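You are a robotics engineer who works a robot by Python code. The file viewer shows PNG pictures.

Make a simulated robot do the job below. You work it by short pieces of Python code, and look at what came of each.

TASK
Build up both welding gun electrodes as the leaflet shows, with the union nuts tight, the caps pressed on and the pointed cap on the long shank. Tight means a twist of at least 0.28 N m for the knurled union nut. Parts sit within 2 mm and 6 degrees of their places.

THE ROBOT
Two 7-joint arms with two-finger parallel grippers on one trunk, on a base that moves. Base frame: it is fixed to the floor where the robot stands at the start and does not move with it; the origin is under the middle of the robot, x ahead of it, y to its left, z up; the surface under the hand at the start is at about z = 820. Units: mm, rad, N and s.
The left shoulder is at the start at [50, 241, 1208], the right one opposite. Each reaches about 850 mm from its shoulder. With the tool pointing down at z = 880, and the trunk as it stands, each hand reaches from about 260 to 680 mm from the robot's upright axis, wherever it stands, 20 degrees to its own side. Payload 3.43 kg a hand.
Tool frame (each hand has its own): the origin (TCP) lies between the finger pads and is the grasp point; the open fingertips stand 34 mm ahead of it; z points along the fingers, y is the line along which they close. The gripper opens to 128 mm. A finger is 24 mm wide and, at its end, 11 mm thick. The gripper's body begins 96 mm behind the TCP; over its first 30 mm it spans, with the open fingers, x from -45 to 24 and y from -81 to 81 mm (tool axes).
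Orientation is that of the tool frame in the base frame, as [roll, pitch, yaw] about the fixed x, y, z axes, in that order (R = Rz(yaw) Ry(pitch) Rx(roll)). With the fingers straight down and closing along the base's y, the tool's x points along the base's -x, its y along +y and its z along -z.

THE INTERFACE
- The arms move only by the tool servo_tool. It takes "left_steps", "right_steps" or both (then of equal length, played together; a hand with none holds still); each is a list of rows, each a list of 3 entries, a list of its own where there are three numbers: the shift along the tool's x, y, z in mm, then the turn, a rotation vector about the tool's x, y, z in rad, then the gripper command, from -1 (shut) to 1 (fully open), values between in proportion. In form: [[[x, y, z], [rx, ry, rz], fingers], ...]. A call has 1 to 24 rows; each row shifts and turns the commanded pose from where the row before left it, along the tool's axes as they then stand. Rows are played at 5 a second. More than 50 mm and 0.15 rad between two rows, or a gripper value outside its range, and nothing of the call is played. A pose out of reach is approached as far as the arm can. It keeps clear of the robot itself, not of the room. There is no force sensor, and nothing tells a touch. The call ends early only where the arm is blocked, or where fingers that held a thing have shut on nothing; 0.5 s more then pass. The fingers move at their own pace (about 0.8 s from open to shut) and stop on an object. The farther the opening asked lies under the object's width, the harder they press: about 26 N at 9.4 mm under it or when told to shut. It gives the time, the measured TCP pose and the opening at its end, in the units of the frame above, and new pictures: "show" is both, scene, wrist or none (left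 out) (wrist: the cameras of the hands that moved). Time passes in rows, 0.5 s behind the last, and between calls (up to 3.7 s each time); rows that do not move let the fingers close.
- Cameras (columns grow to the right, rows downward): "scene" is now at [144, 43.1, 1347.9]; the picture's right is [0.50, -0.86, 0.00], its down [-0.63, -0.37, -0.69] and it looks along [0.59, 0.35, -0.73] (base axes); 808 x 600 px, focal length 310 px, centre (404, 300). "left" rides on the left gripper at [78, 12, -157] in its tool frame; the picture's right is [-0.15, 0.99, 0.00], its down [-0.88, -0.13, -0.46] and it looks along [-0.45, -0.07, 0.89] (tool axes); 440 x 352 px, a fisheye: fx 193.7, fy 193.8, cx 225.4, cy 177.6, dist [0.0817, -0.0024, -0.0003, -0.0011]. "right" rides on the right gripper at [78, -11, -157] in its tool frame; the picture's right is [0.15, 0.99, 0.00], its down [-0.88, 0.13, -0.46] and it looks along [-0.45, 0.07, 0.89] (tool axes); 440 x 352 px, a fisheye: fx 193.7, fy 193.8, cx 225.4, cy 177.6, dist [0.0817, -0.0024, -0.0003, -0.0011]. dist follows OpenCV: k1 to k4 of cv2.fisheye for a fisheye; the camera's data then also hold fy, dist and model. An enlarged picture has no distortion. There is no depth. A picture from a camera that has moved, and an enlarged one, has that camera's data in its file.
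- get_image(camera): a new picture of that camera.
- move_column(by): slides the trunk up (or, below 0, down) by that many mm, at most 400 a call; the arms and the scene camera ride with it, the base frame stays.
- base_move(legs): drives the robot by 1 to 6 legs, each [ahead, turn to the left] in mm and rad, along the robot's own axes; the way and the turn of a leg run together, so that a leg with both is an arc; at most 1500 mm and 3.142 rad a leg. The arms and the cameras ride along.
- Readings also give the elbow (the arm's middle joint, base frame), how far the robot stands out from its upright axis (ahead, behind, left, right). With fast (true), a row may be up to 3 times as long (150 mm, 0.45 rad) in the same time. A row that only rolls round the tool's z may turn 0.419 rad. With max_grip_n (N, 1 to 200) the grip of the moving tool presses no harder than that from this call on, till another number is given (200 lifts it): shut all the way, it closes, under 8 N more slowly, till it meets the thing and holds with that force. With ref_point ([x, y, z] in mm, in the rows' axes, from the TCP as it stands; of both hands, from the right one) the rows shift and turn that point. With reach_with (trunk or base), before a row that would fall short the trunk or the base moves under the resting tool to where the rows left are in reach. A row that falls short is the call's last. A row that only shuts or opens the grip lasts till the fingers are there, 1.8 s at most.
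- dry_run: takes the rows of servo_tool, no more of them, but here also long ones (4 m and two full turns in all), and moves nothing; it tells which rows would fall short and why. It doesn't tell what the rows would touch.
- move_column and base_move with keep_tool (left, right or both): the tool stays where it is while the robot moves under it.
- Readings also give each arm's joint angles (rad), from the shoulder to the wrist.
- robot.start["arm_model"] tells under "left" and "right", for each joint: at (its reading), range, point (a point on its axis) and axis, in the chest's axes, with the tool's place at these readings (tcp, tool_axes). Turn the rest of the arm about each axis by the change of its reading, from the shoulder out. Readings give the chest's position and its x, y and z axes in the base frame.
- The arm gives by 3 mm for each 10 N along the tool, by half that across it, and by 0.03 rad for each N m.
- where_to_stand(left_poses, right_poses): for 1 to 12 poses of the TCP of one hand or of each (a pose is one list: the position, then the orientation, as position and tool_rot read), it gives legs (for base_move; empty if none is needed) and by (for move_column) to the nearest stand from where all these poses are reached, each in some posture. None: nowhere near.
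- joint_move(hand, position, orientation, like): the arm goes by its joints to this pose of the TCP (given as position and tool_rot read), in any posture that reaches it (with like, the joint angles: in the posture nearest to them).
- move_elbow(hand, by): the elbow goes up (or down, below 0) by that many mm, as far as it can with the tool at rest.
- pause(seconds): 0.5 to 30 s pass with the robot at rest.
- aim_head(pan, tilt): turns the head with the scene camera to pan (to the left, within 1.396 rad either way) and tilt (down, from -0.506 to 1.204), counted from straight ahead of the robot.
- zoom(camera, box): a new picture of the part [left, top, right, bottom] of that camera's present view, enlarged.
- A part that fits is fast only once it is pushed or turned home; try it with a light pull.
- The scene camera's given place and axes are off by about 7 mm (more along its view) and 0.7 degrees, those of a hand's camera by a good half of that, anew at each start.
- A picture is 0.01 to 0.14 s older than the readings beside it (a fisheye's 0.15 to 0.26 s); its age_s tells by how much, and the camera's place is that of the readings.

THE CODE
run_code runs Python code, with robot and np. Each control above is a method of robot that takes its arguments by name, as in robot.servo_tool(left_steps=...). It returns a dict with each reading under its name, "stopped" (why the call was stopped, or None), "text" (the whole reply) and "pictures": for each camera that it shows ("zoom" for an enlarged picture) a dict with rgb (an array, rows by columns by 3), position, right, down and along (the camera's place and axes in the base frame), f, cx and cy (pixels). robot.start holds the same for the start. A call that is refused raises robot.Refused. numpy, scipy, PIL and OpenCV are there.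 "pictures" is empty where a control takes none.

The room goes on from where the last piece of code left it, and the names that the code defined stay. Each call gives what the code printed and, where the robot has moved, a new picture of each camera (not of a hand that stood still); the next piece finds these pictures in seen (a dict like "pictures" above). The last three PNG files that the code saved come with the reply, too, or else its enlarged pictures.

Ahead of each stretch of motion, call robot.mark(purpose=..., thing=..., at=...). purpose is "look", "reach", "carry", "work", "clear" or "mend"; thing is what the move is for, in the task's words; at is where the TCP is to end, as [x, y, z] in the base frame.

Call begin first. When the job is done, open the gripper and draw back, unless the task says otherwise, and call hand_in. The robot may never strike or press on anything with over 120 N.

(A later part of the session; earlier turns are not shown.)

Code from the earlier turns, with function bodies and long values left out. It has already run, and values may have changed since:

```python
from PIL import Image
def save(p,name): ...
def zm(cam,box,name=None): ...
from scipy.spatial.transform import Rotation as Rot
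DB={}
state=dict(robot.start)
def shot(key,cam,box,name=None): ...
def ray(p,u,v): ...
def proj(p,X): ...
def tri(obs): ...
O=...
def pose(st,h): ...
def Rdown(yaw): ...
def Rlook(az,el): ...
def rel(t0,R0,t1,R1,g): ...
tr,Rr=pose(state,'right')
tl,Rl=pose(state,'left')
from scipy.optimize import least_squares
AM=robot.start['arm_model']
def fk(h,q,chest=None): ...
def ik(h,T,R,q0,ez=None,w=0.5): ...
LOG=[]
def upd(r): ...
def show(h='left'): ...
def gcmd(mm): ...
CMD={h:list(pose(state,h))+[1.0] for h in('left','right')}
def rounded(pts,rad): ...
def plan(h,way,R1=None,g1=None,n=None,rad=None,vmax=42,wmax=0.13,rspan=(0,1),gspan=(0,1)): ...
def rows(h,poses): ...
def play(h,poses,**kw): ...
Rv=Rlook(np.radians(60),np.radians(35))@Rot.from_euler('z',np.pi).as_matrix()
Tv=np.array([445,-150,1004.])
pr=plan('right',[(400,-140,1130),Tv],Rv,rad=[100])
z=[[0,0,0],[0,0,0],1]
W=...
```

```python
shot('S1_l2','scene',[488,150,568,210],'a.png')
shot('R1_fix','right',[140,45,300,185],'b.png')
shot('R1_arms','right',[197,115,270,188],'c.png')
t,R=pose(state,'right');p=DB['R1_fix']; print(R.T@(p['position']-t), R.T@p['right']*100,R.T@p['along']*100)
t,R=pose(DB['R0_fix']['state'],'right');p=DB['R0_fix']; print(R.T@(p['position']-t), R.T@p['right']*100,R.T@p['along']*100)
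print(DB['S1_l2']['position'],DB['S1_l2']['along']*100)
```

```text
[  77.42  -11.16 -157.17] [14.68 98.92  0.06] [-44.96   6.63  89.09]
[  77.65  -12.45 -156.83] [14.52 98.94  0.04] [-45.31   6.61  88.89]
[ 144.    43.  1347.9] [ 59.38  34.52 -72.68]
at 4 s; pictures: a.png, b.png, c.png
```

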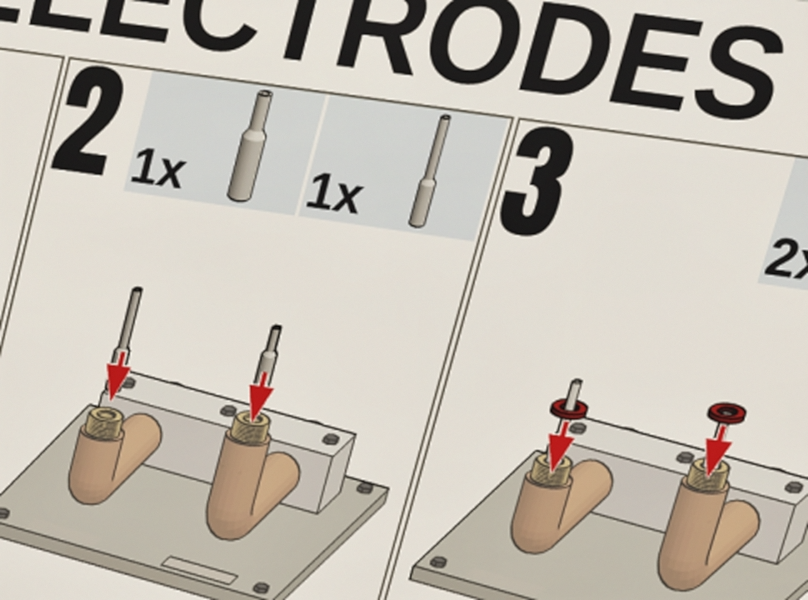

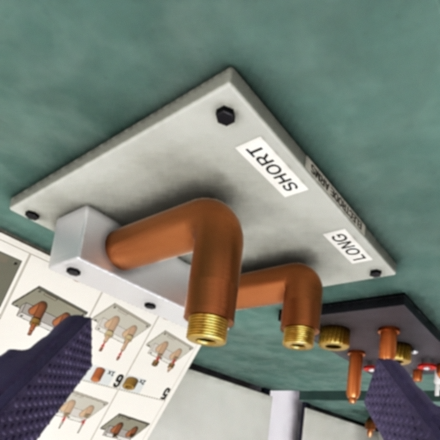

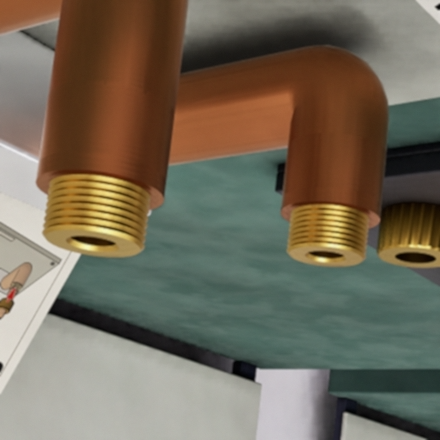

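```python
qs=np.array(state['left_joint angles'])
for ez in (1150,1180):
  qg,e,el=ik('left',np.array([478,519,1020.]),Rdown(0),np.array([1.2,0.9,-1.0,1.0,1.5,-1.5,0.]),ez);print(qg,e,el)
  for s in np.linspace(0,1,7):
    t,R,pts=fk('left',qs+(qg-qs)*s);print(t,R[:,2],pts[3])
for k,o in {'armL':[('S0_c',153,188),('R0_fix',301,206),('R1_arms',324,254)],'armS':[('S0_c',697,228),('R0_fix',117,241),('R1_arms',92,241)]}.items(): print(k,*tri(o),tri(o[1:]))
for k in ['tubeL','tubeS','shankL','tc1','tc2','tc3']: print(k,tri(O[k][:2]))
```

```text
[ 1.1   1.08 -0.66  1.28  1.2  -1.95  0.03] 0.0009192951961884788 [ 196.58  508.54 1150.7 ]
[ 304.35  391.11 1200.79] [ 0. -0. -1.] [  35.49  507.53 1368.24]
[ 325.96  451.77 1188.61] [ 0.1  -0.05 -0.99] [  29.83  531.57 1317.81]
[ 346.22  500.58 1158.68] [ 0.14 -0.09 -0.99] [  39.7   546.36 1266.95]
[ 370.62  531.28 1117.44] [ 0.15 -0.11 -0.98] [  64.33  551.42 1220.78]
[ 401.45  542.24 1074.43] [ 0.11 -0.11 -0.99] [ 101.34  546.59 1183.89]
[ 438.03  536.26 1039.31] [ 0.06 -0.08 -0.99] [ 146.98  532.11 1159.82]
[ 478.  519. 1020.] [-0. -0. -1.] [ 196.58  508.54 1150.7 ]
[ 1.29  1.16 -0.99  1.28  1.37 -1.84  0.06] 0.0006858519777612867 [ 187.09  518.19 1180.08]
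[ 304.35  391.11 1200.79] [ 0. -0. -1.] [  35.49  507.53 1368.24]
[ 323.05  450.74 1184.97] [ 0.09 -0.08 -0.99] [  25.37  530.53 1319.69]
[ 342.06  496.6  1151.03] [ 0.13 -0.13 -0.98] [  32.68  545.28 1270.94]
[ 366.96  523.38 1107.16] [ 0.13 -0.17 -0.98] [  56.34  551.34 1228.07]
[ 399.2   531.74 1064.23] [ 0.1  -0.17 -0.98] [  93.27  548.62 1196.36]
[ 437.12  527.5  1032.46] [ 0.05 -0.11 -0.99] [ 138.75  537.38 1179.71]
[ 478.  519. 1020.] [-0. -0. -1.] [ 187.09  518.19 1180.08]
armL [498.43  72.14 921.29] [np.float64(2.0384401307193794), np.float64(1.8023864501967417), np.float64(0.5384093407324899)] (array([499.  ,  71.76, 922.27]), [np.float64(0.8026469202869707), np.float64(0.802646920287083)])
armS [526.03 -43.84 950.96] [np.float64(1.902939494004563), np.float64(1.5756515095465704), np.float64(0.4923625327028072)] (array([526.26, -44.54, 951.91]), [np.float64(0.5672207764204805), np.float64(0.5672207764202215)])
tubeL (array([480.17, 518.89, 910.01]), [np.float64(2.6596028062795076), np.float64(2.6596028062793904)])
tubeS (array([392.05, 498.04, 878.68]), [np.float64(1.561810339724977), np.float64(1.561810339724885)])
shankL (array([507.3 , 389.32, 921.15]), [np.float64(2.987842617161419), np.float64(2.9878426171611796)])
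tc1 (array([342.63, 524.45, 834.85]), [np.float64(1.5857855965206327), np.float64(1.585785596520512)])
tc2 (array([417.27, 195.09, 842.01]), [np.float64(0.21699434442860138), np.float64(0.2169943444284982)])
tc3 (array([578.23, 233.27, 845.08]), [np.float64(2.969321248551999), np.float64(2.96932124855198)])
at 4 s; pictures: none, as the robot has not moved
```

```python
robot.mark(purpose="reach",thing="long cooling tube",at=[480,519,890])
r=upd(robot.joint_move(hand='left',position=[478,519,1020],orientation=[np.pi,0,np.pi],like=[1.29,1.16,-0.99,1.28,1.37,-1.84,0.06]))
show();print(r['text'])
CMD['left']=[np.array([478,519,1020.]),Rdown(0),1.0]
shot('L1_tray','left',[70,60,260,215],'a.png')
for k in('L0_tray','L1_tray'):
    p=DB[k];t,R=pose(p['state'],'left'); print(R.T@(p['position']-t), R.T@p['right']*100,R.T@p['along']*100,p['position'],p['right']*100,p['along']*100)
W=[CMD['left'][0],np.array([481,519,890.]),np.array([481,519,1000.]),np.array([499,72,1040.]),np.array([499,72,940.]),np.array([526,-44,1090.]),np.array([526,-44,975.])]
print(robot.dry_run(left_steps=[rel(W[i],Rdown(0),W[i+1],Rdown(0),0) for i in range(6)])['text'])
```

```text
t 6.5 left [477.2, 519.8, 1019.5] [-3.138, -0.003, -3.14] gap 128.1 q [1.25, 1.148, -0.934, 1.279, 1.346, -1.859, 0.063] elb [190.1, 517.9, 1174.3] chest [-1.1, 0.4, 1209.2] [0.7, 0.4, 0.003] stopped None
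time_s: 6.5
left_position: [477.2, 519.8, 1019.5]
left_tool_rot: [-3.138, -0.003, -3.14]
left_finger_gap: 128.1
left_joint angles: [1.25, 1.148, -0.934, 1.279, 1.346, -1.859, 0.063]
left_elbow: [190.1, 517.9, 1174.3]
right_position: [445.6, -149.9, 1004.6]
right_tool_rot: [3.139, 0.96, -2.096]
right_finger_gap: 128.2
right_joint angles: [1.114, 1.3, -1.316, 2.185, 1.632, -0.552, -0.325]
right_elbow: [145.6, -535.2, 1168.2]
trunk travel left (down, up): [-380.0, 21.0]
robot x, y, heading: [0.7, 0.4, 0.003]
stands out: [528.0, 280.0, 601.0, 599.0]
chest position: [-1.1, 0.4, 1209.2]
chest axes: [[1.0, 0.0, 0.0001], [0.0, 1.0, -0.0001], [-0.0001, 0.0001, 1.0]]
head pan, tilt: [0.527, 0.813]
[  76.79    9.24 -156.49] [-14.71  98.91   0.03] [-45.2   -6.74  88.96] [ 228.8  400.4 1357.8] [14.65 98.92  0.03] [ 45.2   -6.66 -88.96]
[  76.15    9.76 -156.61] [-14.35  98.96   0.1 ] [-45.24  -6.65  88.93] [ 401.5  530.  1176.3] [14.19 98.98 -0.5 ] [ 44.98  -6.9  -89.04]
every row is in reach
at 7 s; pictures: scene, left, a.png
```

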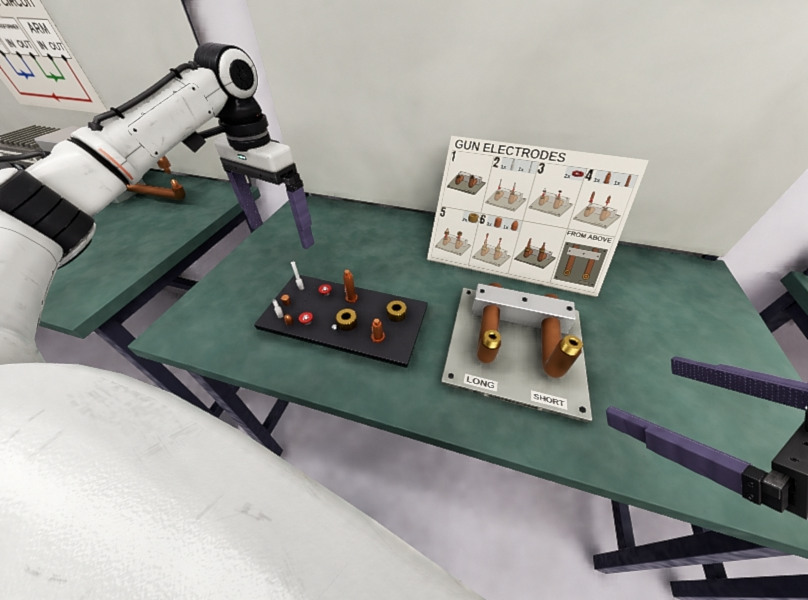

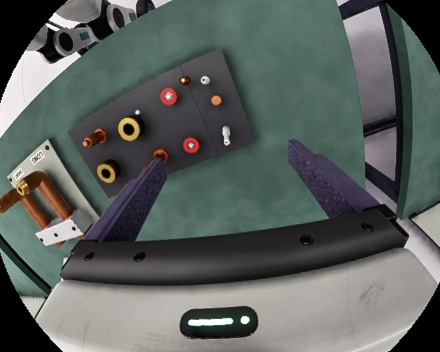

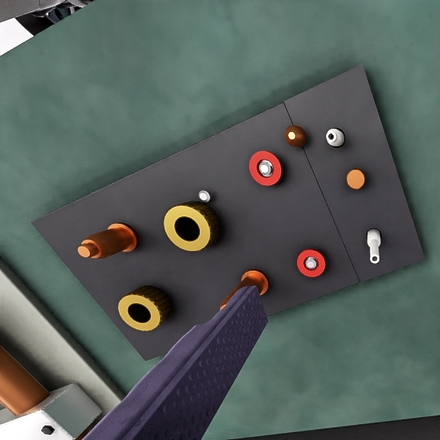

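```python
import cv2
from scipy.ndimage import map_coordinates, gaussian_filter
shot('L1_a','left',[155,65,235,145]);shot('L1_b','left',[175,100,248,173]);shot('L1_c','left',[75,100,165,190]);shot('L1_d','left',[2,135,92,250])
def up(key,name,s=2,marks=(),crop=None):
    im=DB[key]['rgb'];x0=y0=0
    if crop: x0,y0=crop[:2];im=im[crop[1]:crop[3],crop[0]:crop[2]]
    im=cv2.resize(im,None,fx=s,fy=s,interpolation=cv2.INTER_CUBIC)
    for m in marks:
        for u,v in np.atleast_2d(m): cv2.circle(im,(int(round(((u-x0+.5)*s-.5)*16)),int(round(((v-y0+.5)*s-.5)*16))),12,(0,255,255),-1,cv2.LINE_AA,4)
    if name: Image.fromarray(im).save(name)
    return im
Image.fromarray(np.hstack([up('L1_a',None),up('L1_b',None)])).save('a.png');up('L1_c','b.png');up('L1_d','c.png');
```

```text
at 7 s; pictures: a.png, b.png, c.png
```

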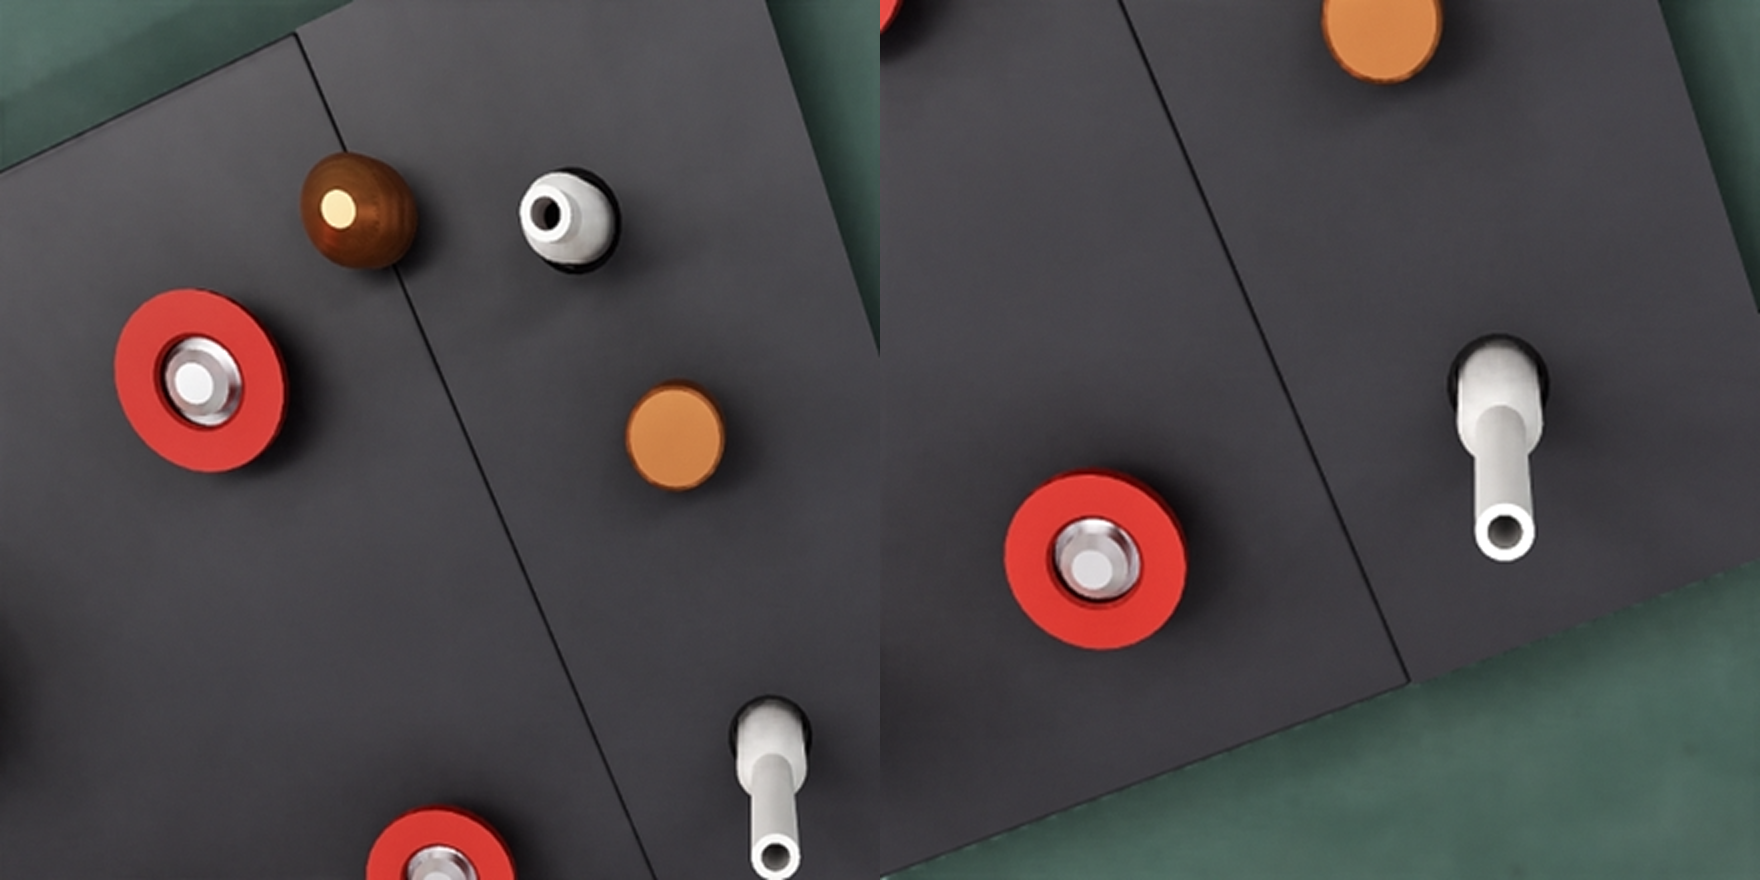

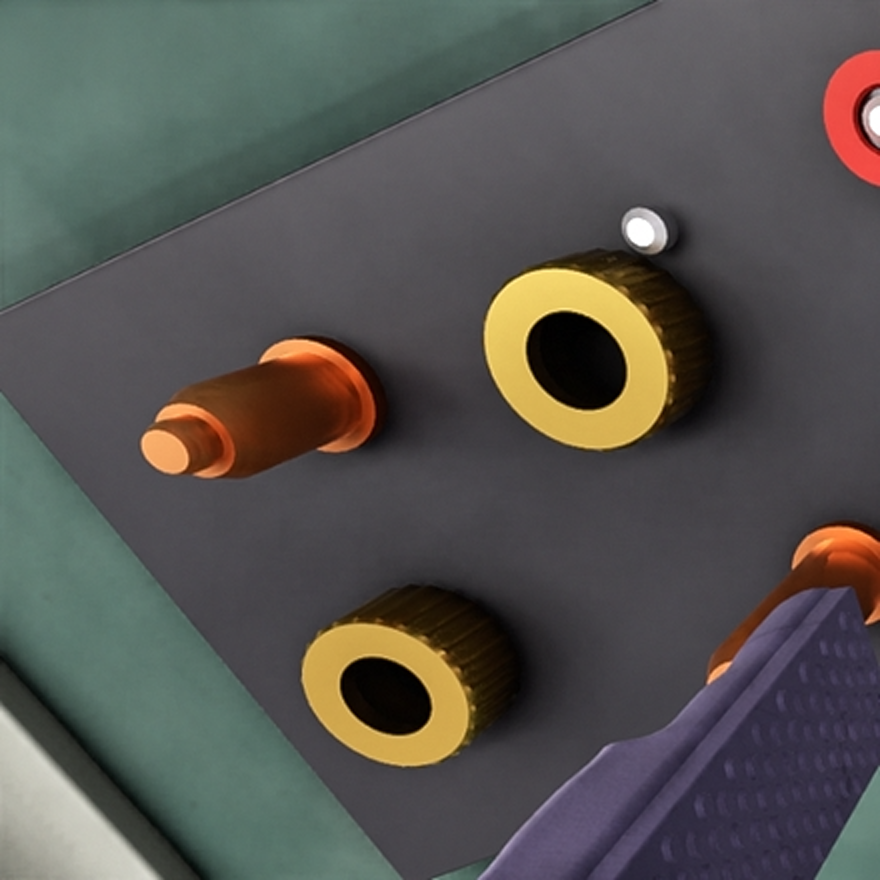

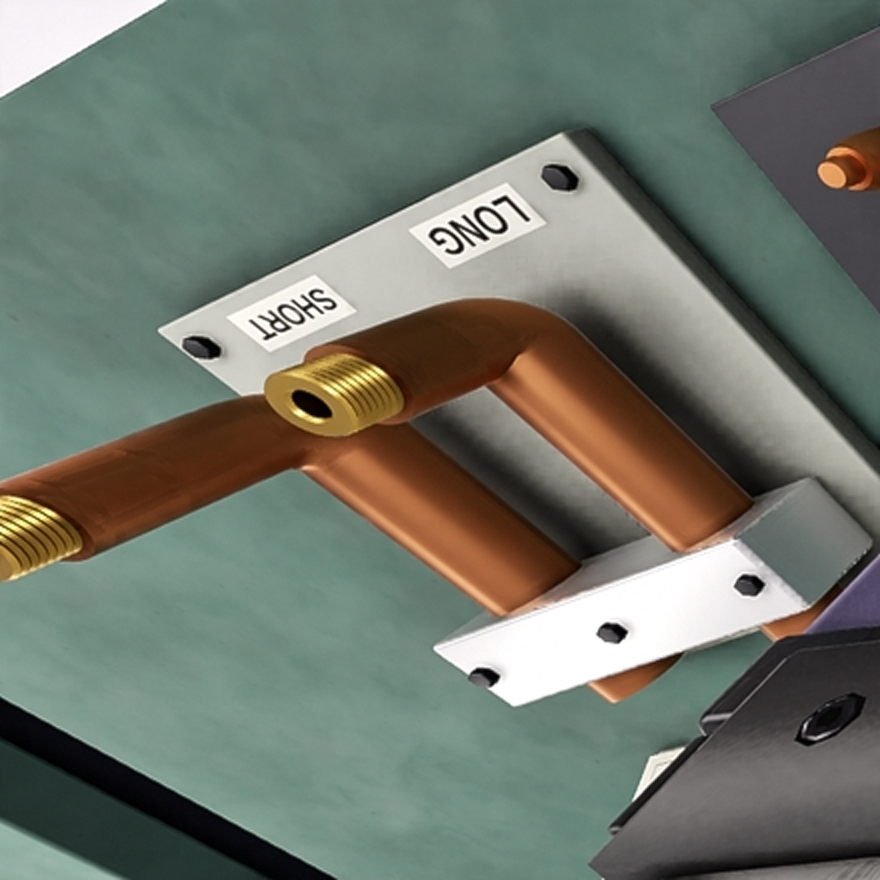

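```python
def onz(p,u,v,z):
    o,d=ray(p,u,v);return o+d*(z-o[2])/d[2]
def circ(c,r,th): return np.stack([c[0]+r*np.cos(th),c[1]+r*np.sin(th),c[2]+0*th],-1)
def samp(im,uv):
    return np.stack([map_coordinates(im[...,c],[uv[...,1]-.5,uv[...,0]-.5],order=1,mode='nearest') for c in range(im.shape[2])],-1)
def edge_at(im,uv,nn,sr):
    s=np.arange(-sr,sr+.01,.25)
    q=uv[:,None]+s[None,:,None]*nn[:,None]
    g=np.linalg.norm(samp(im,q+.6*nn[:,None])-samp(im,q-.6*nn[:,None]),axis=-1)
    j=np.argmax(g*np.exp(-.3*(s/sr)**2),1);gm=g[np.arange(len(j)),j]
    w=np.clip(g-.6*gm[:,None],0,None)*(np.abs(s[None]-s[j][:,None])<1.6)
    so=(w*s).sum(1)/(w.sum(1)+1e-9)
    return uv+so[:,None]*nn,gm
def fitcirc(p,uv,z,r,sr=(3,2,1.5),th=None,fixr=False):
    im=gaussian_filter(p['rgb'].astype(float),(.7,.7,0))
    c=onz(p,*uv,z);th=np.linspace(0,2*np.pi,72,endpoint=False) if th is None else th
    for s in sr:
        a=proj(p,circ(c,r,th));tg=proj(p,circ(c,r,th+.01))-a
        nn=np.stack([tg[:,1],-tg[:,0]],1);nn/=np.linalg.norm(nn,axis=1)[:,None]
        e,gm=edge_at(im,a,nn,s);w=np.clip(gm/np.median(gm),0,1)*(a>2).all(1)*(a[:,0]<im.shape[1]-2)*(a[:,1]<im.shape[0]-2)
        f=lambda x:np.r_[w*((proj(p,circ([x[0],x[1],z],x[2],th))-e)*nn).sum(1)]
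        if fixr:
            so=least_squares(lambda x:f([*x,r]),c[:2],loss='cauchy',f_scale=.4);c=np.r_[so.x,z]
        else:
            so=least_squares(f,[c[0],c[1],r],loss='cauchy',f_scale=.4);c=np.r_[so.x[:2],z];r=so.x[2]
    return dict(c=c,r=r,uv=proj(p,c),rms=np.median(np.abs(so.fun)),e=e)
RAD=dict(tubeL=3.5,tubeS=3.5,capF=7,capP=2.5,seal1=13.5,seal2=13.5,shankL=5,shankS=5,nut1=11,nut2=11,pin=3,pin1=3,pin2=3,armL=6.5,armS=6.5)
Z0=dict(tubeL=911,tubeS=881,capF=858,capP=860,seal1=850,seal2=850,shankL=921,shankS=891,nut1=865,nut2=865,pin=847,pin1=854,pin2=854,armL=921,armS=951)
OBS=[]
init={'S0_a':dict(tubeL=(308,62),tubeS=(158,364),capF=(245,338),capP=(259,483),seal1=(564,271),seal2=(411,498),pin1=(561,264),pin2=(408,492),shankL=(741,132),pin=(639,568)),
'S0_b':dict(shankL=(244,66),shankS=(450,410),nut1=(237,378),nut2=(589,317)),
'S0_c':dict(armL=(153,191),armS=(696,232)),
'L0_tray':dict(tubeL=(378,273),tubeS=(343,169),capF=(350,193),seal1=(295,265),seal2=(266,184),shankL=(237,324),shankS=(104,264),nut1=(187,237),nut2=(121,314),pin=(200,205)),
'L1_a':dict(tubeS=(272.5,107),capF=(337.5,219),capP=(169,104.5),seal2=(99.5,190.5),pin2=(97,191.5)),
'L1_b':dict(tubeL=(312.5,266),seal1=(107.5,281),pin1=(106,285)),
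'L1_c':dict(shankS=(82.5,225.5),nut1=(288,180),nut2=(193,347.5),pin=(320.5,115.5)),
'L1_d':dict(armL=(155.5,202)),
'R0_tray':dict(tubeL=(352,293),tubeS=(359,193),capF=(328,215),seal1=(240,266),seal2=(262,186),shankL=(216,307),shankS=(113,218),nut1=(176,214)),
'R0_fix':dict(armL=(301,206),armS=(117,241)),
'R1_arms':dict(armL=(324,254),armS=(92,241))}
tiles=[]
def tile(p,f,S=160):
    h=max(10,int(np.abs(f['e']-f['uv']).max()*1.6));s=S/(2*h)
    M=np.array([[s,0,S/2-s*(f['uv'][0]-.5)],[0,s,S/2-s*(f['uv'][1]-.5)]])
    im=cv2.warpAffine(p['rgb'],M,(S,S),flags=cv2.INTER_CUBIC)
    for u,v in proj(p,circ(f['c'],f['r'],np.linspace(0,6.28,24))): cv2.circle(im,(int(round((S/2+s*(u-f['uv'][0]))*16)),int(round((S/2+s*(v-f['uv'][1]))*16))),10,(0,255,255),-1,cv2.LINE_AA,4)
    return im
def sheet(tiles,name,n=8):
    tiles=list(tiles)
    while len(tiles)%n: tiles.append(0*tiles[0])
    Image.fromarray(np.vstack([np.hstack(tiles[i:i+n]) for i in range(0,len(tiles),n)])).save(name)
for k,d in init.items():
    for n,uv in d.items():
        f=fitcirc(DB[k],uv,Z0[n],RAD[n]);print(k,n,f['uv']-uv,round(f['r'],2),round(f['rms'],2))
        OBS.append((k,n,*f['uv'],0.5));tiles.append(tile(DB[k],f))
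sheet(tiles,'a.png')
```

```text
S0_a tubeL [-0.48  0.4 ] 3.6 0.07
S0_a tubeS [-0.47  0.9 ] 3.6 0.09
S0_a capF [-0.84  1.33] 7.79 0.23
S0_a capP [-0.4 -1. ] 2.53 0.07
S0_a seal1 [-0.63 -0.62] 13.44 0.07
S0_a seal2 [-1.13  0.74] 13.45 0.06
S0_a pin1 [ 0.37 -1.25] 3.04 0.1
S0_a pin2 [-0.82 -0.95] 3.03 0.09
S0_a shankL [-0.87 -1.3 ] 4.58 0.08
S0_a pin [-0.37 -0.57] 3.02 0.06
S0_b shankL [-0.31 -0.85] 4.6 0.07
S0_b shankS [-0.26 -0.78] 4.61 0.05
S0_b nut1 [ 0.32 -0.17] 10.66 0.05
S0_b nut2 [0.2 0.5] 10.66 0.07
S0_c armL [-0.61  1.56] 6.25 0.13
S0_c armS [-0.42 -0.02] 6.2 0.11
L0_tray tubeL [0.76 1.34] 2.86 0.21
L0_tray tubeS [1.13 1.84] 2.97 0.27
L0_tray capF [1.01 1.25] 7.69 0.08
L0_tray seal1 [0.31 0.79] 13.89 0.04
L0_tray seal2 [0.59 0.37] 13.84 0.03
L0_tray shankL [0.64 0.78] 4.67 0.06
L0_tray shankS [-0.05  0.42] 4.78 0.09
L0_tray nut1 [0.49 1.25] 10.83 0.03
L0_tray nut2 [0.01 0.2 ] 10.84 0.03
L0_tray pin [ 0.57 -0.05] 4.71 0.16
L1_a tubeS [ 0.17 -0.17] 3.67 0.08
L1_a capF [0.11 0.55] 7.54 0.25
L1_a capP [0.24 0.11] 2.62 0.03
L1_a seal2 [0.16 0.82] 13.92 0.07
L1_a pin2 [0.06 0.28] 3.08 0.03
L1_b tubeL [-0.08 -0.02] 3.7 0.07
L1_b seal1 [0.06 0.77] 13.88 0.07
L1_b pin1 [ 0.03 -0.09] 3.06 0.03
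L1_c shankS [0.03 0.49] 4.79 0.05
L1_c nut1 [0.36 0.8 ] 11.09 0.06
L1_c nut2 [0.03 0.89] 11.13 0.07
L1_c pin [-0.35  0.71] 3.11 0.07
L1_d armL [0.26 0.38] 6.26 0.16
R0_tray tubeL [0.61 1.25] 3.91 0.13
R0_tray tubeS [0.15 0.84] 4.03 0.17
R0_tray capF [0.16 1.78] 8.0 0.23
R0_tray seal1 [-0.21  0.64] 14.07 0.08
R0_tray seal2 [0.56 0.82] 14.07 0.11
R0_tray shankL [0.63 0.29] 4.79 0.16
R0_tray shankS [0.32 0.62] 4.88 0.07
R0_tray nut1 [-0.31  1.47] 10.3 0.03
R0_fix armL [-0.41  0.29] 6.43 0.16
R0_fix armS [-0.55 -0.3 ] 6.34 0.2
R1_arms armL [2.15 0.57] 5.19 0.41
R1_arms armS [1.57 0.04] 5.13 0.47
at 7 s; pictures: a.png
```

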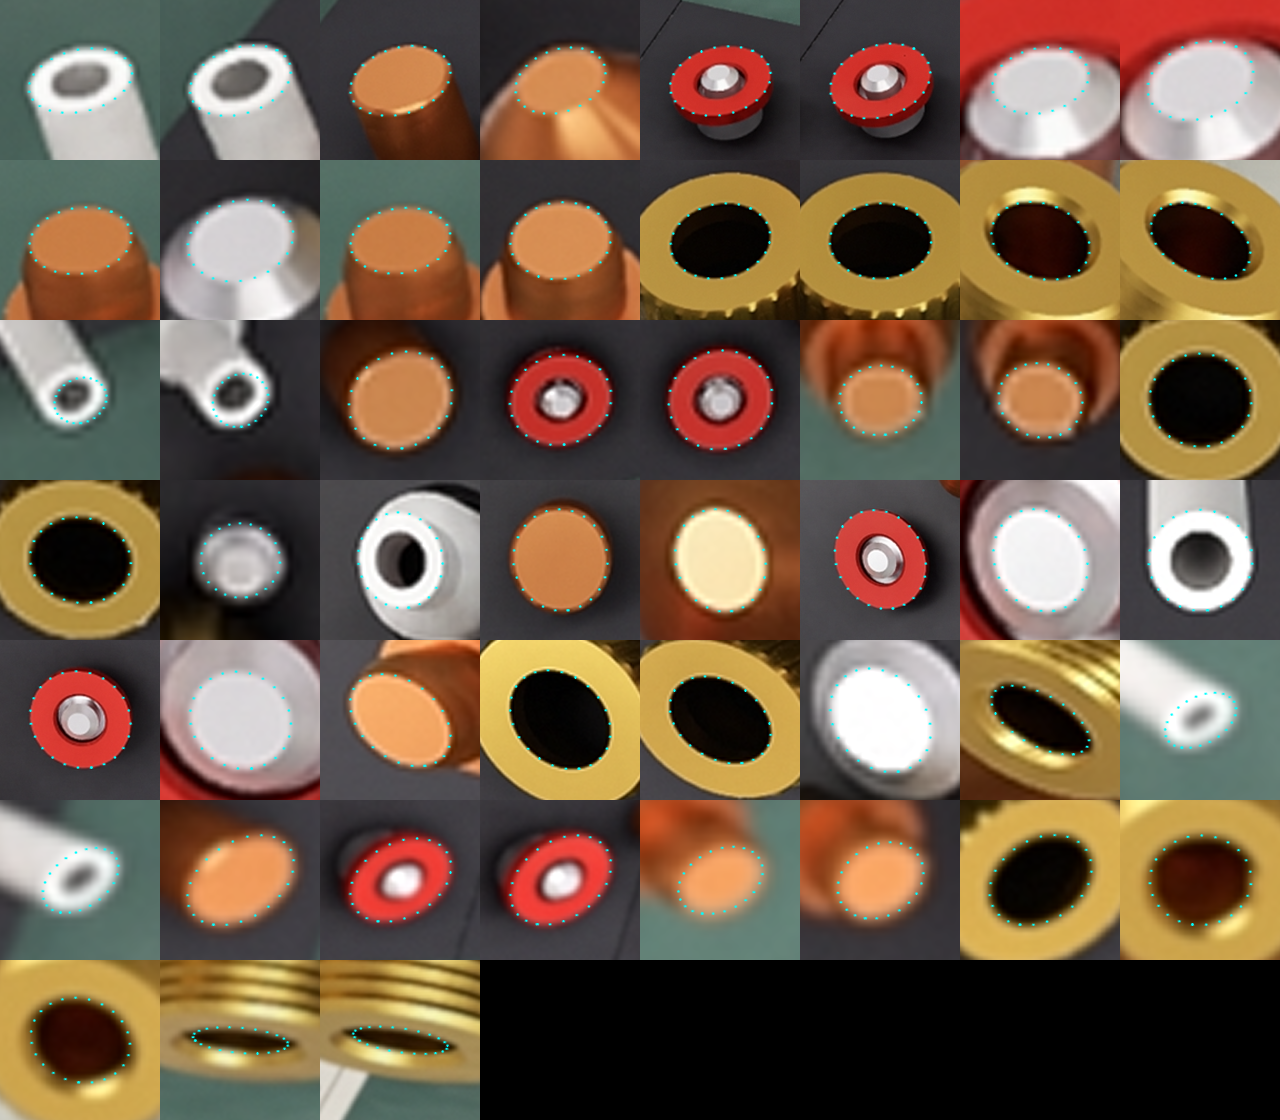

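```python
bad={('L0_tray','tubeL'):(378.2,273.8),('L0_tray','tubeS'):(343.5,170.2),('L0_tray','pin'):(200.3,205.8),('R1_arms','armL'):(325,254.6),('R1_arms','armS'):(92.8,241)}
OBS=[(k,n,*bad[(k,n)],0.8) if (k,n) in bad else (k,n,u,v,1.0 if n in('capF',) or n[:3]=='arm' else 0.3) for k,n,u,v,s in OBS]
OBS+=[('S0_fix','b1',127,400,1.5),('R0_fix','b1',366,97,1),('R1_fix','b1',376,274,1),('L1_d','b1',279,89,1.5),
('S0_fix','b2',656,536,1.5),('R0_fix','b2',68,121,1),('R1_fix','b2',225.5,118,1.5),('L1_d','b2',98,174.5,1.5),
('S0_fix','b3',252,61,1.5),('R0_fix','b3',346,342,1),('L1_d','b3',373,293.5,1.5),
('S0_fix','b4',423.5,95,1.5),('R0_fix','b4',239,349,1),('R1_fix','b4',150,307,1),('L1_d','b4',304,317,1.5),
('S0_fix','b5',603,130.5,1.5),('R0_fix','b5',134,355,1),('R1_fix','b5',74,273.5,1),('L1_d','b5',239.5,339.5,1.5),
('S0_b','seam1',58,121,1),('S0_a','seam1',526.5,193.5,1),('L1_b','seam1',264.7,341.5,.7),('L0_tray','seam1',333.5,282,1),('R0_tray','seam1',257,289,1),
('S0_tray','seam2',146,407,1),('L1_a','seam2',147.5,16.5,1),('L0_tray','seam2',288,126,1),('R0_tray','seam2',300,140.5,1),
('S0_tray','tc2',686,547,1.5),('L0_tray','tc2',25,226,1),('R0_tray','tc2',18,159,1),('L1_d','tc2',355.5,53,1),
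('S0_b','tc3',805,281,1),('L0_tray','tc3',100,359,1),('L1_tray','tc3',143,361,1)]
# tool-fixed observations: (key,hand,sx,sy,u,v,sig)
FOBS=[('L0_f1','left',1,-1,305,96,1.5),('L0_f1','left',-1,-1,339,206,1.5),('L0_f2','left',1,1,75,105,1.5),('L0_f2','left',-1,1,73,221,1.5),
('S0_lf','left',1,1,199,374,2),('S0_lf','left',-1,1,282,336,2)]
CAM={c:np.zeros(6) for c in('scene','left','right')};VIEW={}
def vid(p): return (p['cam'],p['state']['time_s']) if p['cam']!='scene' else ('scene',0)
def corr(p,cam=None,view=None):
    x=(CAM if cam is None else cam)[p['cam']]+(VIEW if view is None else view).get(vid(p),0)
    A=np.stack([p['right'],p['down'],p['along']],1)
    q=dict(p);q['position']=p['position']+A@x[:3];B=A@Rot.from_rotvec(x[3:]/1000).as_matrix()
    q['right'],q['down'],q['along']=B.T;return q
def C(k): return corr(DB[k])
def mount(h):
    seen_={};
    for p in DB.values():
        if p['cam']==h:
            t,R=pose(p['state'],h);seen_[(tuple(t),tuple(p['position']))]=(R.T@(p['position']-t),R.T@np.stack([p['right'],p['down'],p['along']],1))
    v=list(seen_.values());return np.mean([a for a,b in v],0),Rot.from_matrix([b for a,b in v]).mean().as_matrix(),v
def BA(vs=(0.3,1.0),verbose=True):
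    names=sorted({o[1] for o in OBS});views=sorted({vid(DB[o[0]]) for o in OBS if DB[o[0]]['cam']!='scene'})
    X0=[PT[n] if n in PT else tri([(k,u,v) for k,m,u,v,s in OBS if m==n])[0] for n in names]
    keys=sorted({o[0] for o in OBS+FOBS})
    def un(x):
        cam={c:x[6*i:6*i+6] for i,c in enumerate(CAM)};vw={v:x[20+6*i:26+6*i] for i,v in enumerate(views)}
        return cam,vw,x[18:20],dict(zip(names,x[20+6*len(views):].reshape(-1,3)))
    def f(x):
        cam,vw,fg,P=un(x);cs={k:corr(DB[k],cam,vw) for k in keys}
        r=[(proj(cs[k],P[n])-(u,v))/s for k,n,u,v,s in OBS]
        for k,h,sx,sy,u,v,s in FOBS:
            t,R=pose(DB[k]['state'],h);r.append((proj(cs[k],t+R@[12*sx,sy*(DB[k]['state'][h+'_finger_gap']/2+fg[0]),fg[1]])-(u,v))/s)
        r+=[cam['scene']/[5,5,8,9,9,9],cam['left']/[3,3,4,5,5,5],cam['right']/[3,3,4,5,5,5],[fg[0]/4,(fg[1]-34)/1.]]
        r+=[v/([vs[0]]*3+[vs[1]]*3) for v in vw.values()]
        for a,b in[('nut1','nut2'),('pin1','pin2'),('seal1','seal2'),('b1','b2'),('b3','b5'),('b3','b4'),('seam1','seam2'),('tc2','seam2'),('tc3','seam1')]: r.append([(P[a][2]-P[b][2])/.15])
        return np.concatenate(r)
    x0=np.r_[np.concatenate(list(CAM.values())),2,34,np.concatenate([VIEW.get(v,np.zeros(6)) for v in views]),np.ravel(X0)]
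    s=least_squares(f,x0,loss='soft_l1',f_scale=2,x_scale='jac',max_nfev=30)
    cam,vw,fg,P=un(s.x);CAM.update(cam);VIEW.update(vw);PT.update(P)
    sd=np.sqrt(np.diag(np.linalg.inv(s.jac.T@s.jac)));cs,vs_,fs,Ps=un(sd)
    print('cost',s.cost,len(s.fun),len(s.x),'finger',fg)
    for c in CAM:print(c,CAM[c],cs[c])
    if verbose:
        for v in vw:print(v,vw[v])
        for n in names:print(n,P[n],Ps[n])
    for i,o in enumerate(OBS+FOBS):
        if np.abs(s.fun[2*i:2*i+2]).max()>2.2:print('res',o[:2],s.fun[2*i:2*i+2]*o[-1])
PT={}
BA()
```

```text
cost 33.04743671777306 237 116 finger [ 1.38 33.81]
scene [-3.34 -2.38 -4.38  1.82  6.65  7.89] [1.23 0.91 1.25 1.35 1.94 1.37]
left [-0.09  1.22  7.5   3.81 10.3   0.51] [0.37 0.53 0.96 1.48 1.5  1.67]
right [ 1.24 -1.    0.55  3.83 -2.5  -4.1 ] [1.11 1.2  1.31 2.27 2.17 1.76]
('left', 0.0) [ 0.14  0.01 -0.17  0.1   0.41 -0.59]
('left', 6.5) [-0.14  0.01  0.2   0.04 -0.11  0.61]
('right', 0.0) [ 0.1   0.01 -0.    0.14  0.45 -0.11]
('right', 3.9) [-0.09 -0.02  0.    0.   -0.56 -0.04]
armL [498.52  71.74 919.28] [0.67 0.87 0.9 ]
armS [525.37 -45.1  949.66] [0.72 1.05 0.93]
b1 [442.08 115.5  835.57] [0.77 0.96 1.  ]
b2 [ 494.43 -108.46  835.6 ] [0.98 1.24 1.  ]
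b3 [633.25 132.7  885.94] [1.08 0.99 1.01]
b4 [653.19  46.75 885.93] [1.11 1.08 1.02]
b5 [672.7  -38.6  885.95] [1.2  1.21 1.02]
capF [427.6  513.35 855.12] [0.56 0.51 0.98]
capP [388.29 468.07 859.89] [0.46 0.41 0.85]
nut1 [446.96 357.96 860.77] [0.46 0.45 0.82]
nut2 [519.8  278.84 860.75] [0.57 0.55 0.83]
pin [423.55 373.86 843.93] [0.46 0.46 0.83]
pin1 [496.72 458.06 852.86] [0.56 0.43 0.86]
pin2 [408.84 437.58 852.89] [0.46 0.41 0.85]
seal1 [496.72 458.03 849.76] [0.56 0.43 0.86]
seal2 [408.84 437.55 849.77] [0.46 0.42 0.85]
seam1 [527.29 500.83 835.7 ] [0.69 0.52 0.92]
seam2 [362.25 462.32 835.63] [0.53 0.52 0.92]
shankL [511.75 394.33 919.38] [0.57 0.47 0.86]
shankS [449.03 281.51 889.42] [0.46 0.52 0.8 ]
tc2 [422.63 199.   835.59] [0.71 0.85 0.92]
tc3 [587.68 237.37 835.73] [0.9  0.71 0.93]
tubeL [482.15 521.63 911.99] [0.53 0.4  0.87]
tubeS [394.13 501.21 881.87] [0.46 0.4  0.85]
res ('L0_tray', 'seam1') [ 3.44 -1.56]
res ('R0_tray', 'seam1') [-2.23 -0.01]
at 7 s; pictures: none, as the robot has not moved
```

```python
def rect(p,c,z0,z1,w=16,s=10,grid=True):
    c=np.array(c[:2],float);d=c-p['position'][:2];d/=np.linalg.norm(d);e=np.array([d[1],-d[0]])
    a=(np.arange(int(2*w*s))+.5)/s-w;z=z1-(np.arange(int((z1-z0)*s))+.5)/s
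    A,Z=np.meshgrid(a,z);X=np.stack([c[0]+A*e[0],c[1]+A*e[1],Z],-1)
    uv=proj(p,X).astype(np.float32)-.5
    im=cv2.remap(p['rgb'],uv[...,0],uv[...,1],cv2.INTER_CUBIC)
    if grid:
        for zz in range(int(np.ceil(z0/5)*5),int(z1)+1,5):
            y=int((z1-zz)*s);cv2.line(im,(0,y),(10,y),(0,255,255));cv2.line(im,(int(w*s)-4,y),(int(w*s)+4,y),(0,255,255));cv2.line(im,(int(w*s),y-4),(int(w*s),y+4),(0,255,255))
            for aa in range(-int(w//5)*5,int(w)+1,5): cv2.circle(im,(int((w+aa)*s),y),1,(0,255,255),-1)
            cv2.putText(im,str(zz),(12,y+4),0,.4,(255,255,0))
    return im,e
ims=[rect(C(k),PT[n],825,925,w=w,s=8)[0] for k,n,w in[('S0_a','tubeL',14),('S0_a','tubeS',14),('S0_a','capF',14),('S0_a','capP',14),('S0_a','seal2',18),('S0_b','shankL',18),('S0_b','shankS',18),('S0_b','nut2',25)]]
Image.fromarray(np.hstack(ims)).save('a.png')
ims=[rect(C(k),PT[n],z-35,z+15,w=22,s=8)[0] for k,n,z in[('S0_c','armL',920),('R1_arms','armL',920),('S0_c','armS',950),('R1_arms','armS',950)]]
Image.fromarray(np.hstack(ims)).save('b.png')
```

```text
at 7 s; pictures: b.png
```

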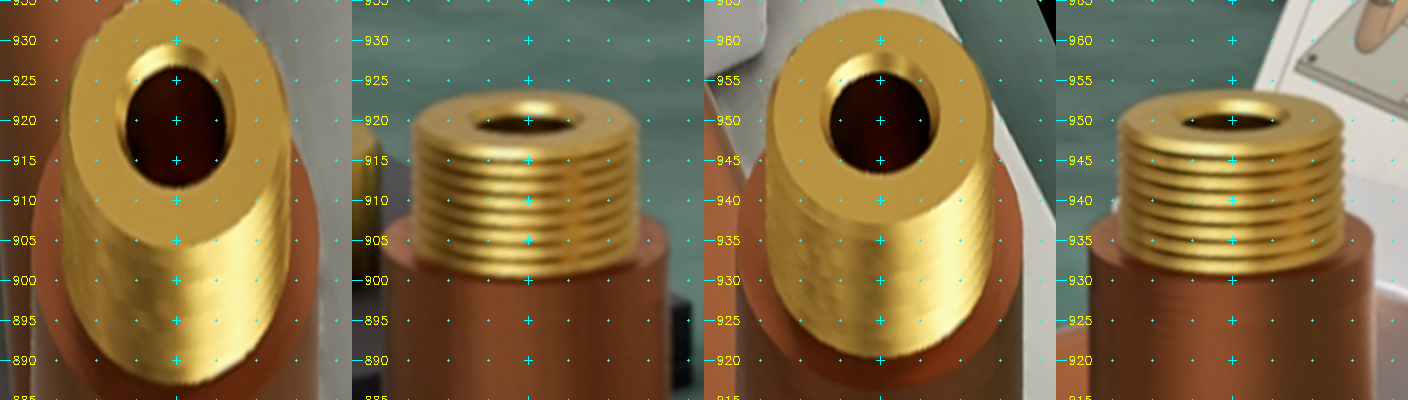

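```python
ims=[rect(C(k),PT[n],825,925,w=w,s=8)[0] for k,n,w in[('S0_a','tubeL',14),('S0_a','tubeS',14),('S0_a','capF',14),('S0_a','capP',14),('S0_a','seal2',18),('S0_b','shankL',18),('S0_b','shankS',18),('S0_b','nut2',25)]]
Image.fromarray(np.hstack(ims[:5])).save('a.png');Image.fromarray(np.hstack(ims[5:])).save('b.png')
```

```text
at 7 s; pictures: a.png, b.png
```

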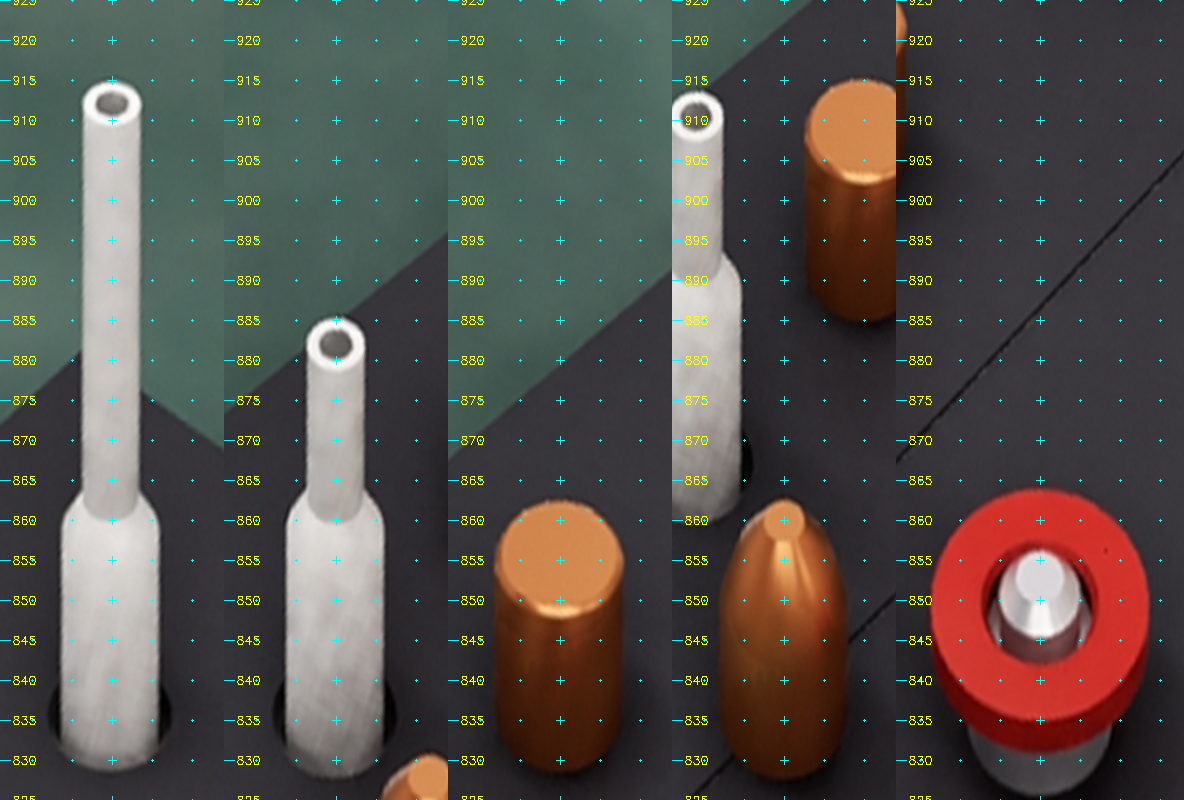

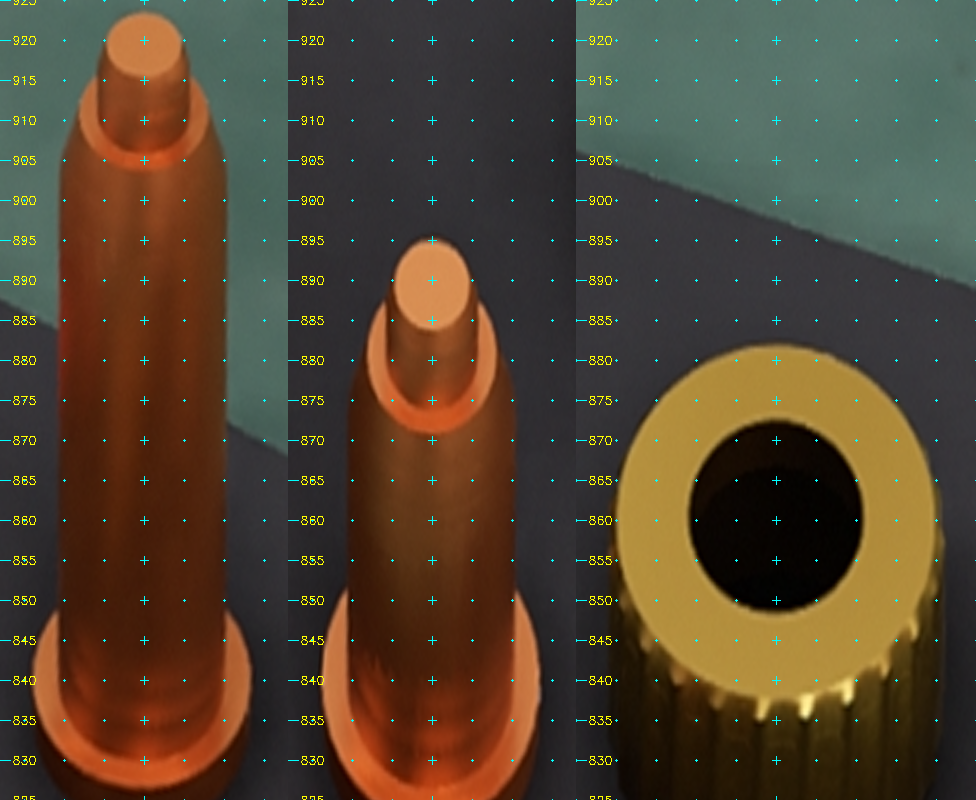

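```python
robot.mark(purpose="reach",thing="long cooling tube",at=[482.2,521.6,902])
r=play('left',plan('left',[(482.2,521.6,935)],Rdown(0),gcmd(30),gspan=(0,.8)))
def fish(p,X):
    d=np.array(X)-p['position'];x,y,z=d@p['right'],d@p['down'],d@p['along']
    if 'dist' not in p: return np.array([p['cx']+p['f']*x/z,p['cy']+p['f']*y/z])
    rr=np.hypot(x,y);th=np.arctan2(rr,z);k=p['dist'];td=th*(1+k[0]*th**2+k[1]*th**4+k[2]*th**6+k[3]*th**8)
    return np.array([p['cx']+p['f']*td*x/rr,p['cy']+p['fy']*td*y/rr])
def look(key,cam,X,size=None,name=None):
    r=robot.get_image(camera=cam);p=dict(r['pictures'][cam]);p['cam']=cam;p['state']=state
    u,v=fish(corr(p),X);size=size or (100 if cam=='scene' else 73)
    w=size*808/600 if cam=='scene' else size;H,W=p['rgb'].shape[:2]
    l=int(np.clip(u-w/2,0,W-w));t=int(np.clip(v-size/2,0,H-size))
    return shot(key,cam,[l,t,l+int(w),t+int(size)],name)
look('L2_t','left',PT['tubeL']-[0,0,25]);look('L2_a','left',(PT['tubeS']+PT['seal2'])/2+[8,5,0],95);look('L2_c','left',(PT['nut1']+PT['shankS'])/2,90);look('L2_s','left',(PT['shankL']+PT['seal1'])/2,100)
look('S2_t','scene',PT['tubeL']-[0,0,15],name='b.png')
Image.fromarray(np.hstack([up('L2_t',None),np.vstack([DB['L2_a']['rgb'],DB['L2_s']['rgb']])])).save('a.png')
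for a,b in mount('left')[2]:print(a,Rot.from_matrix(b@mount('left')[1].T).as_rotvec()*1000)
p=DB['L2_t'];print(p['position'],p['right']*100,p['along']*100)
print([DB[k]['position'] for k in('L2_a','L2_c','L2_s','S2_t')],DB['S2_t']['along']*100)
```

```text
t 8.1 left [481.7, 522.0, 935.5] [-3.141, 0.001, 3.14] gap 29.4 q [1.075, 1.138, -0.956, 1.253, 1.33, -1.653, 0.042] elb [185.8, 517.3, 1150.6] chest [-1.0, 0.3, 1209.1] [0.7, 0.4, 0.003] stopped None
   meas-cmd [-0.5  0.4  0.5] [-0.59 -1.   -1.59]
[  76.79    9.24 -156.49] [ 0.02 -0.47  2.  ]
[  76.15    9.76 -156.61] [ 0.87 -0.7  -1.68]
[  75.86    9.19 -155.88] [-0.89  1.17 -0.33]
[ 405.7  531.4 1091.3] [14.64 98.92 -0.  ] [ 45.14  -6.68 -88.98]
[array([ 405.7,  531.4, 1091.3]), array([ 405.7,  531.4, 1091.3]), array([ 405.7,  531.4, 1091.3]), array([ 144. ,   43.1, 1348.4])] [ 59.38  34.51 -72.69]
at 8 s; pictures: scene, left, b.png, a.png
```

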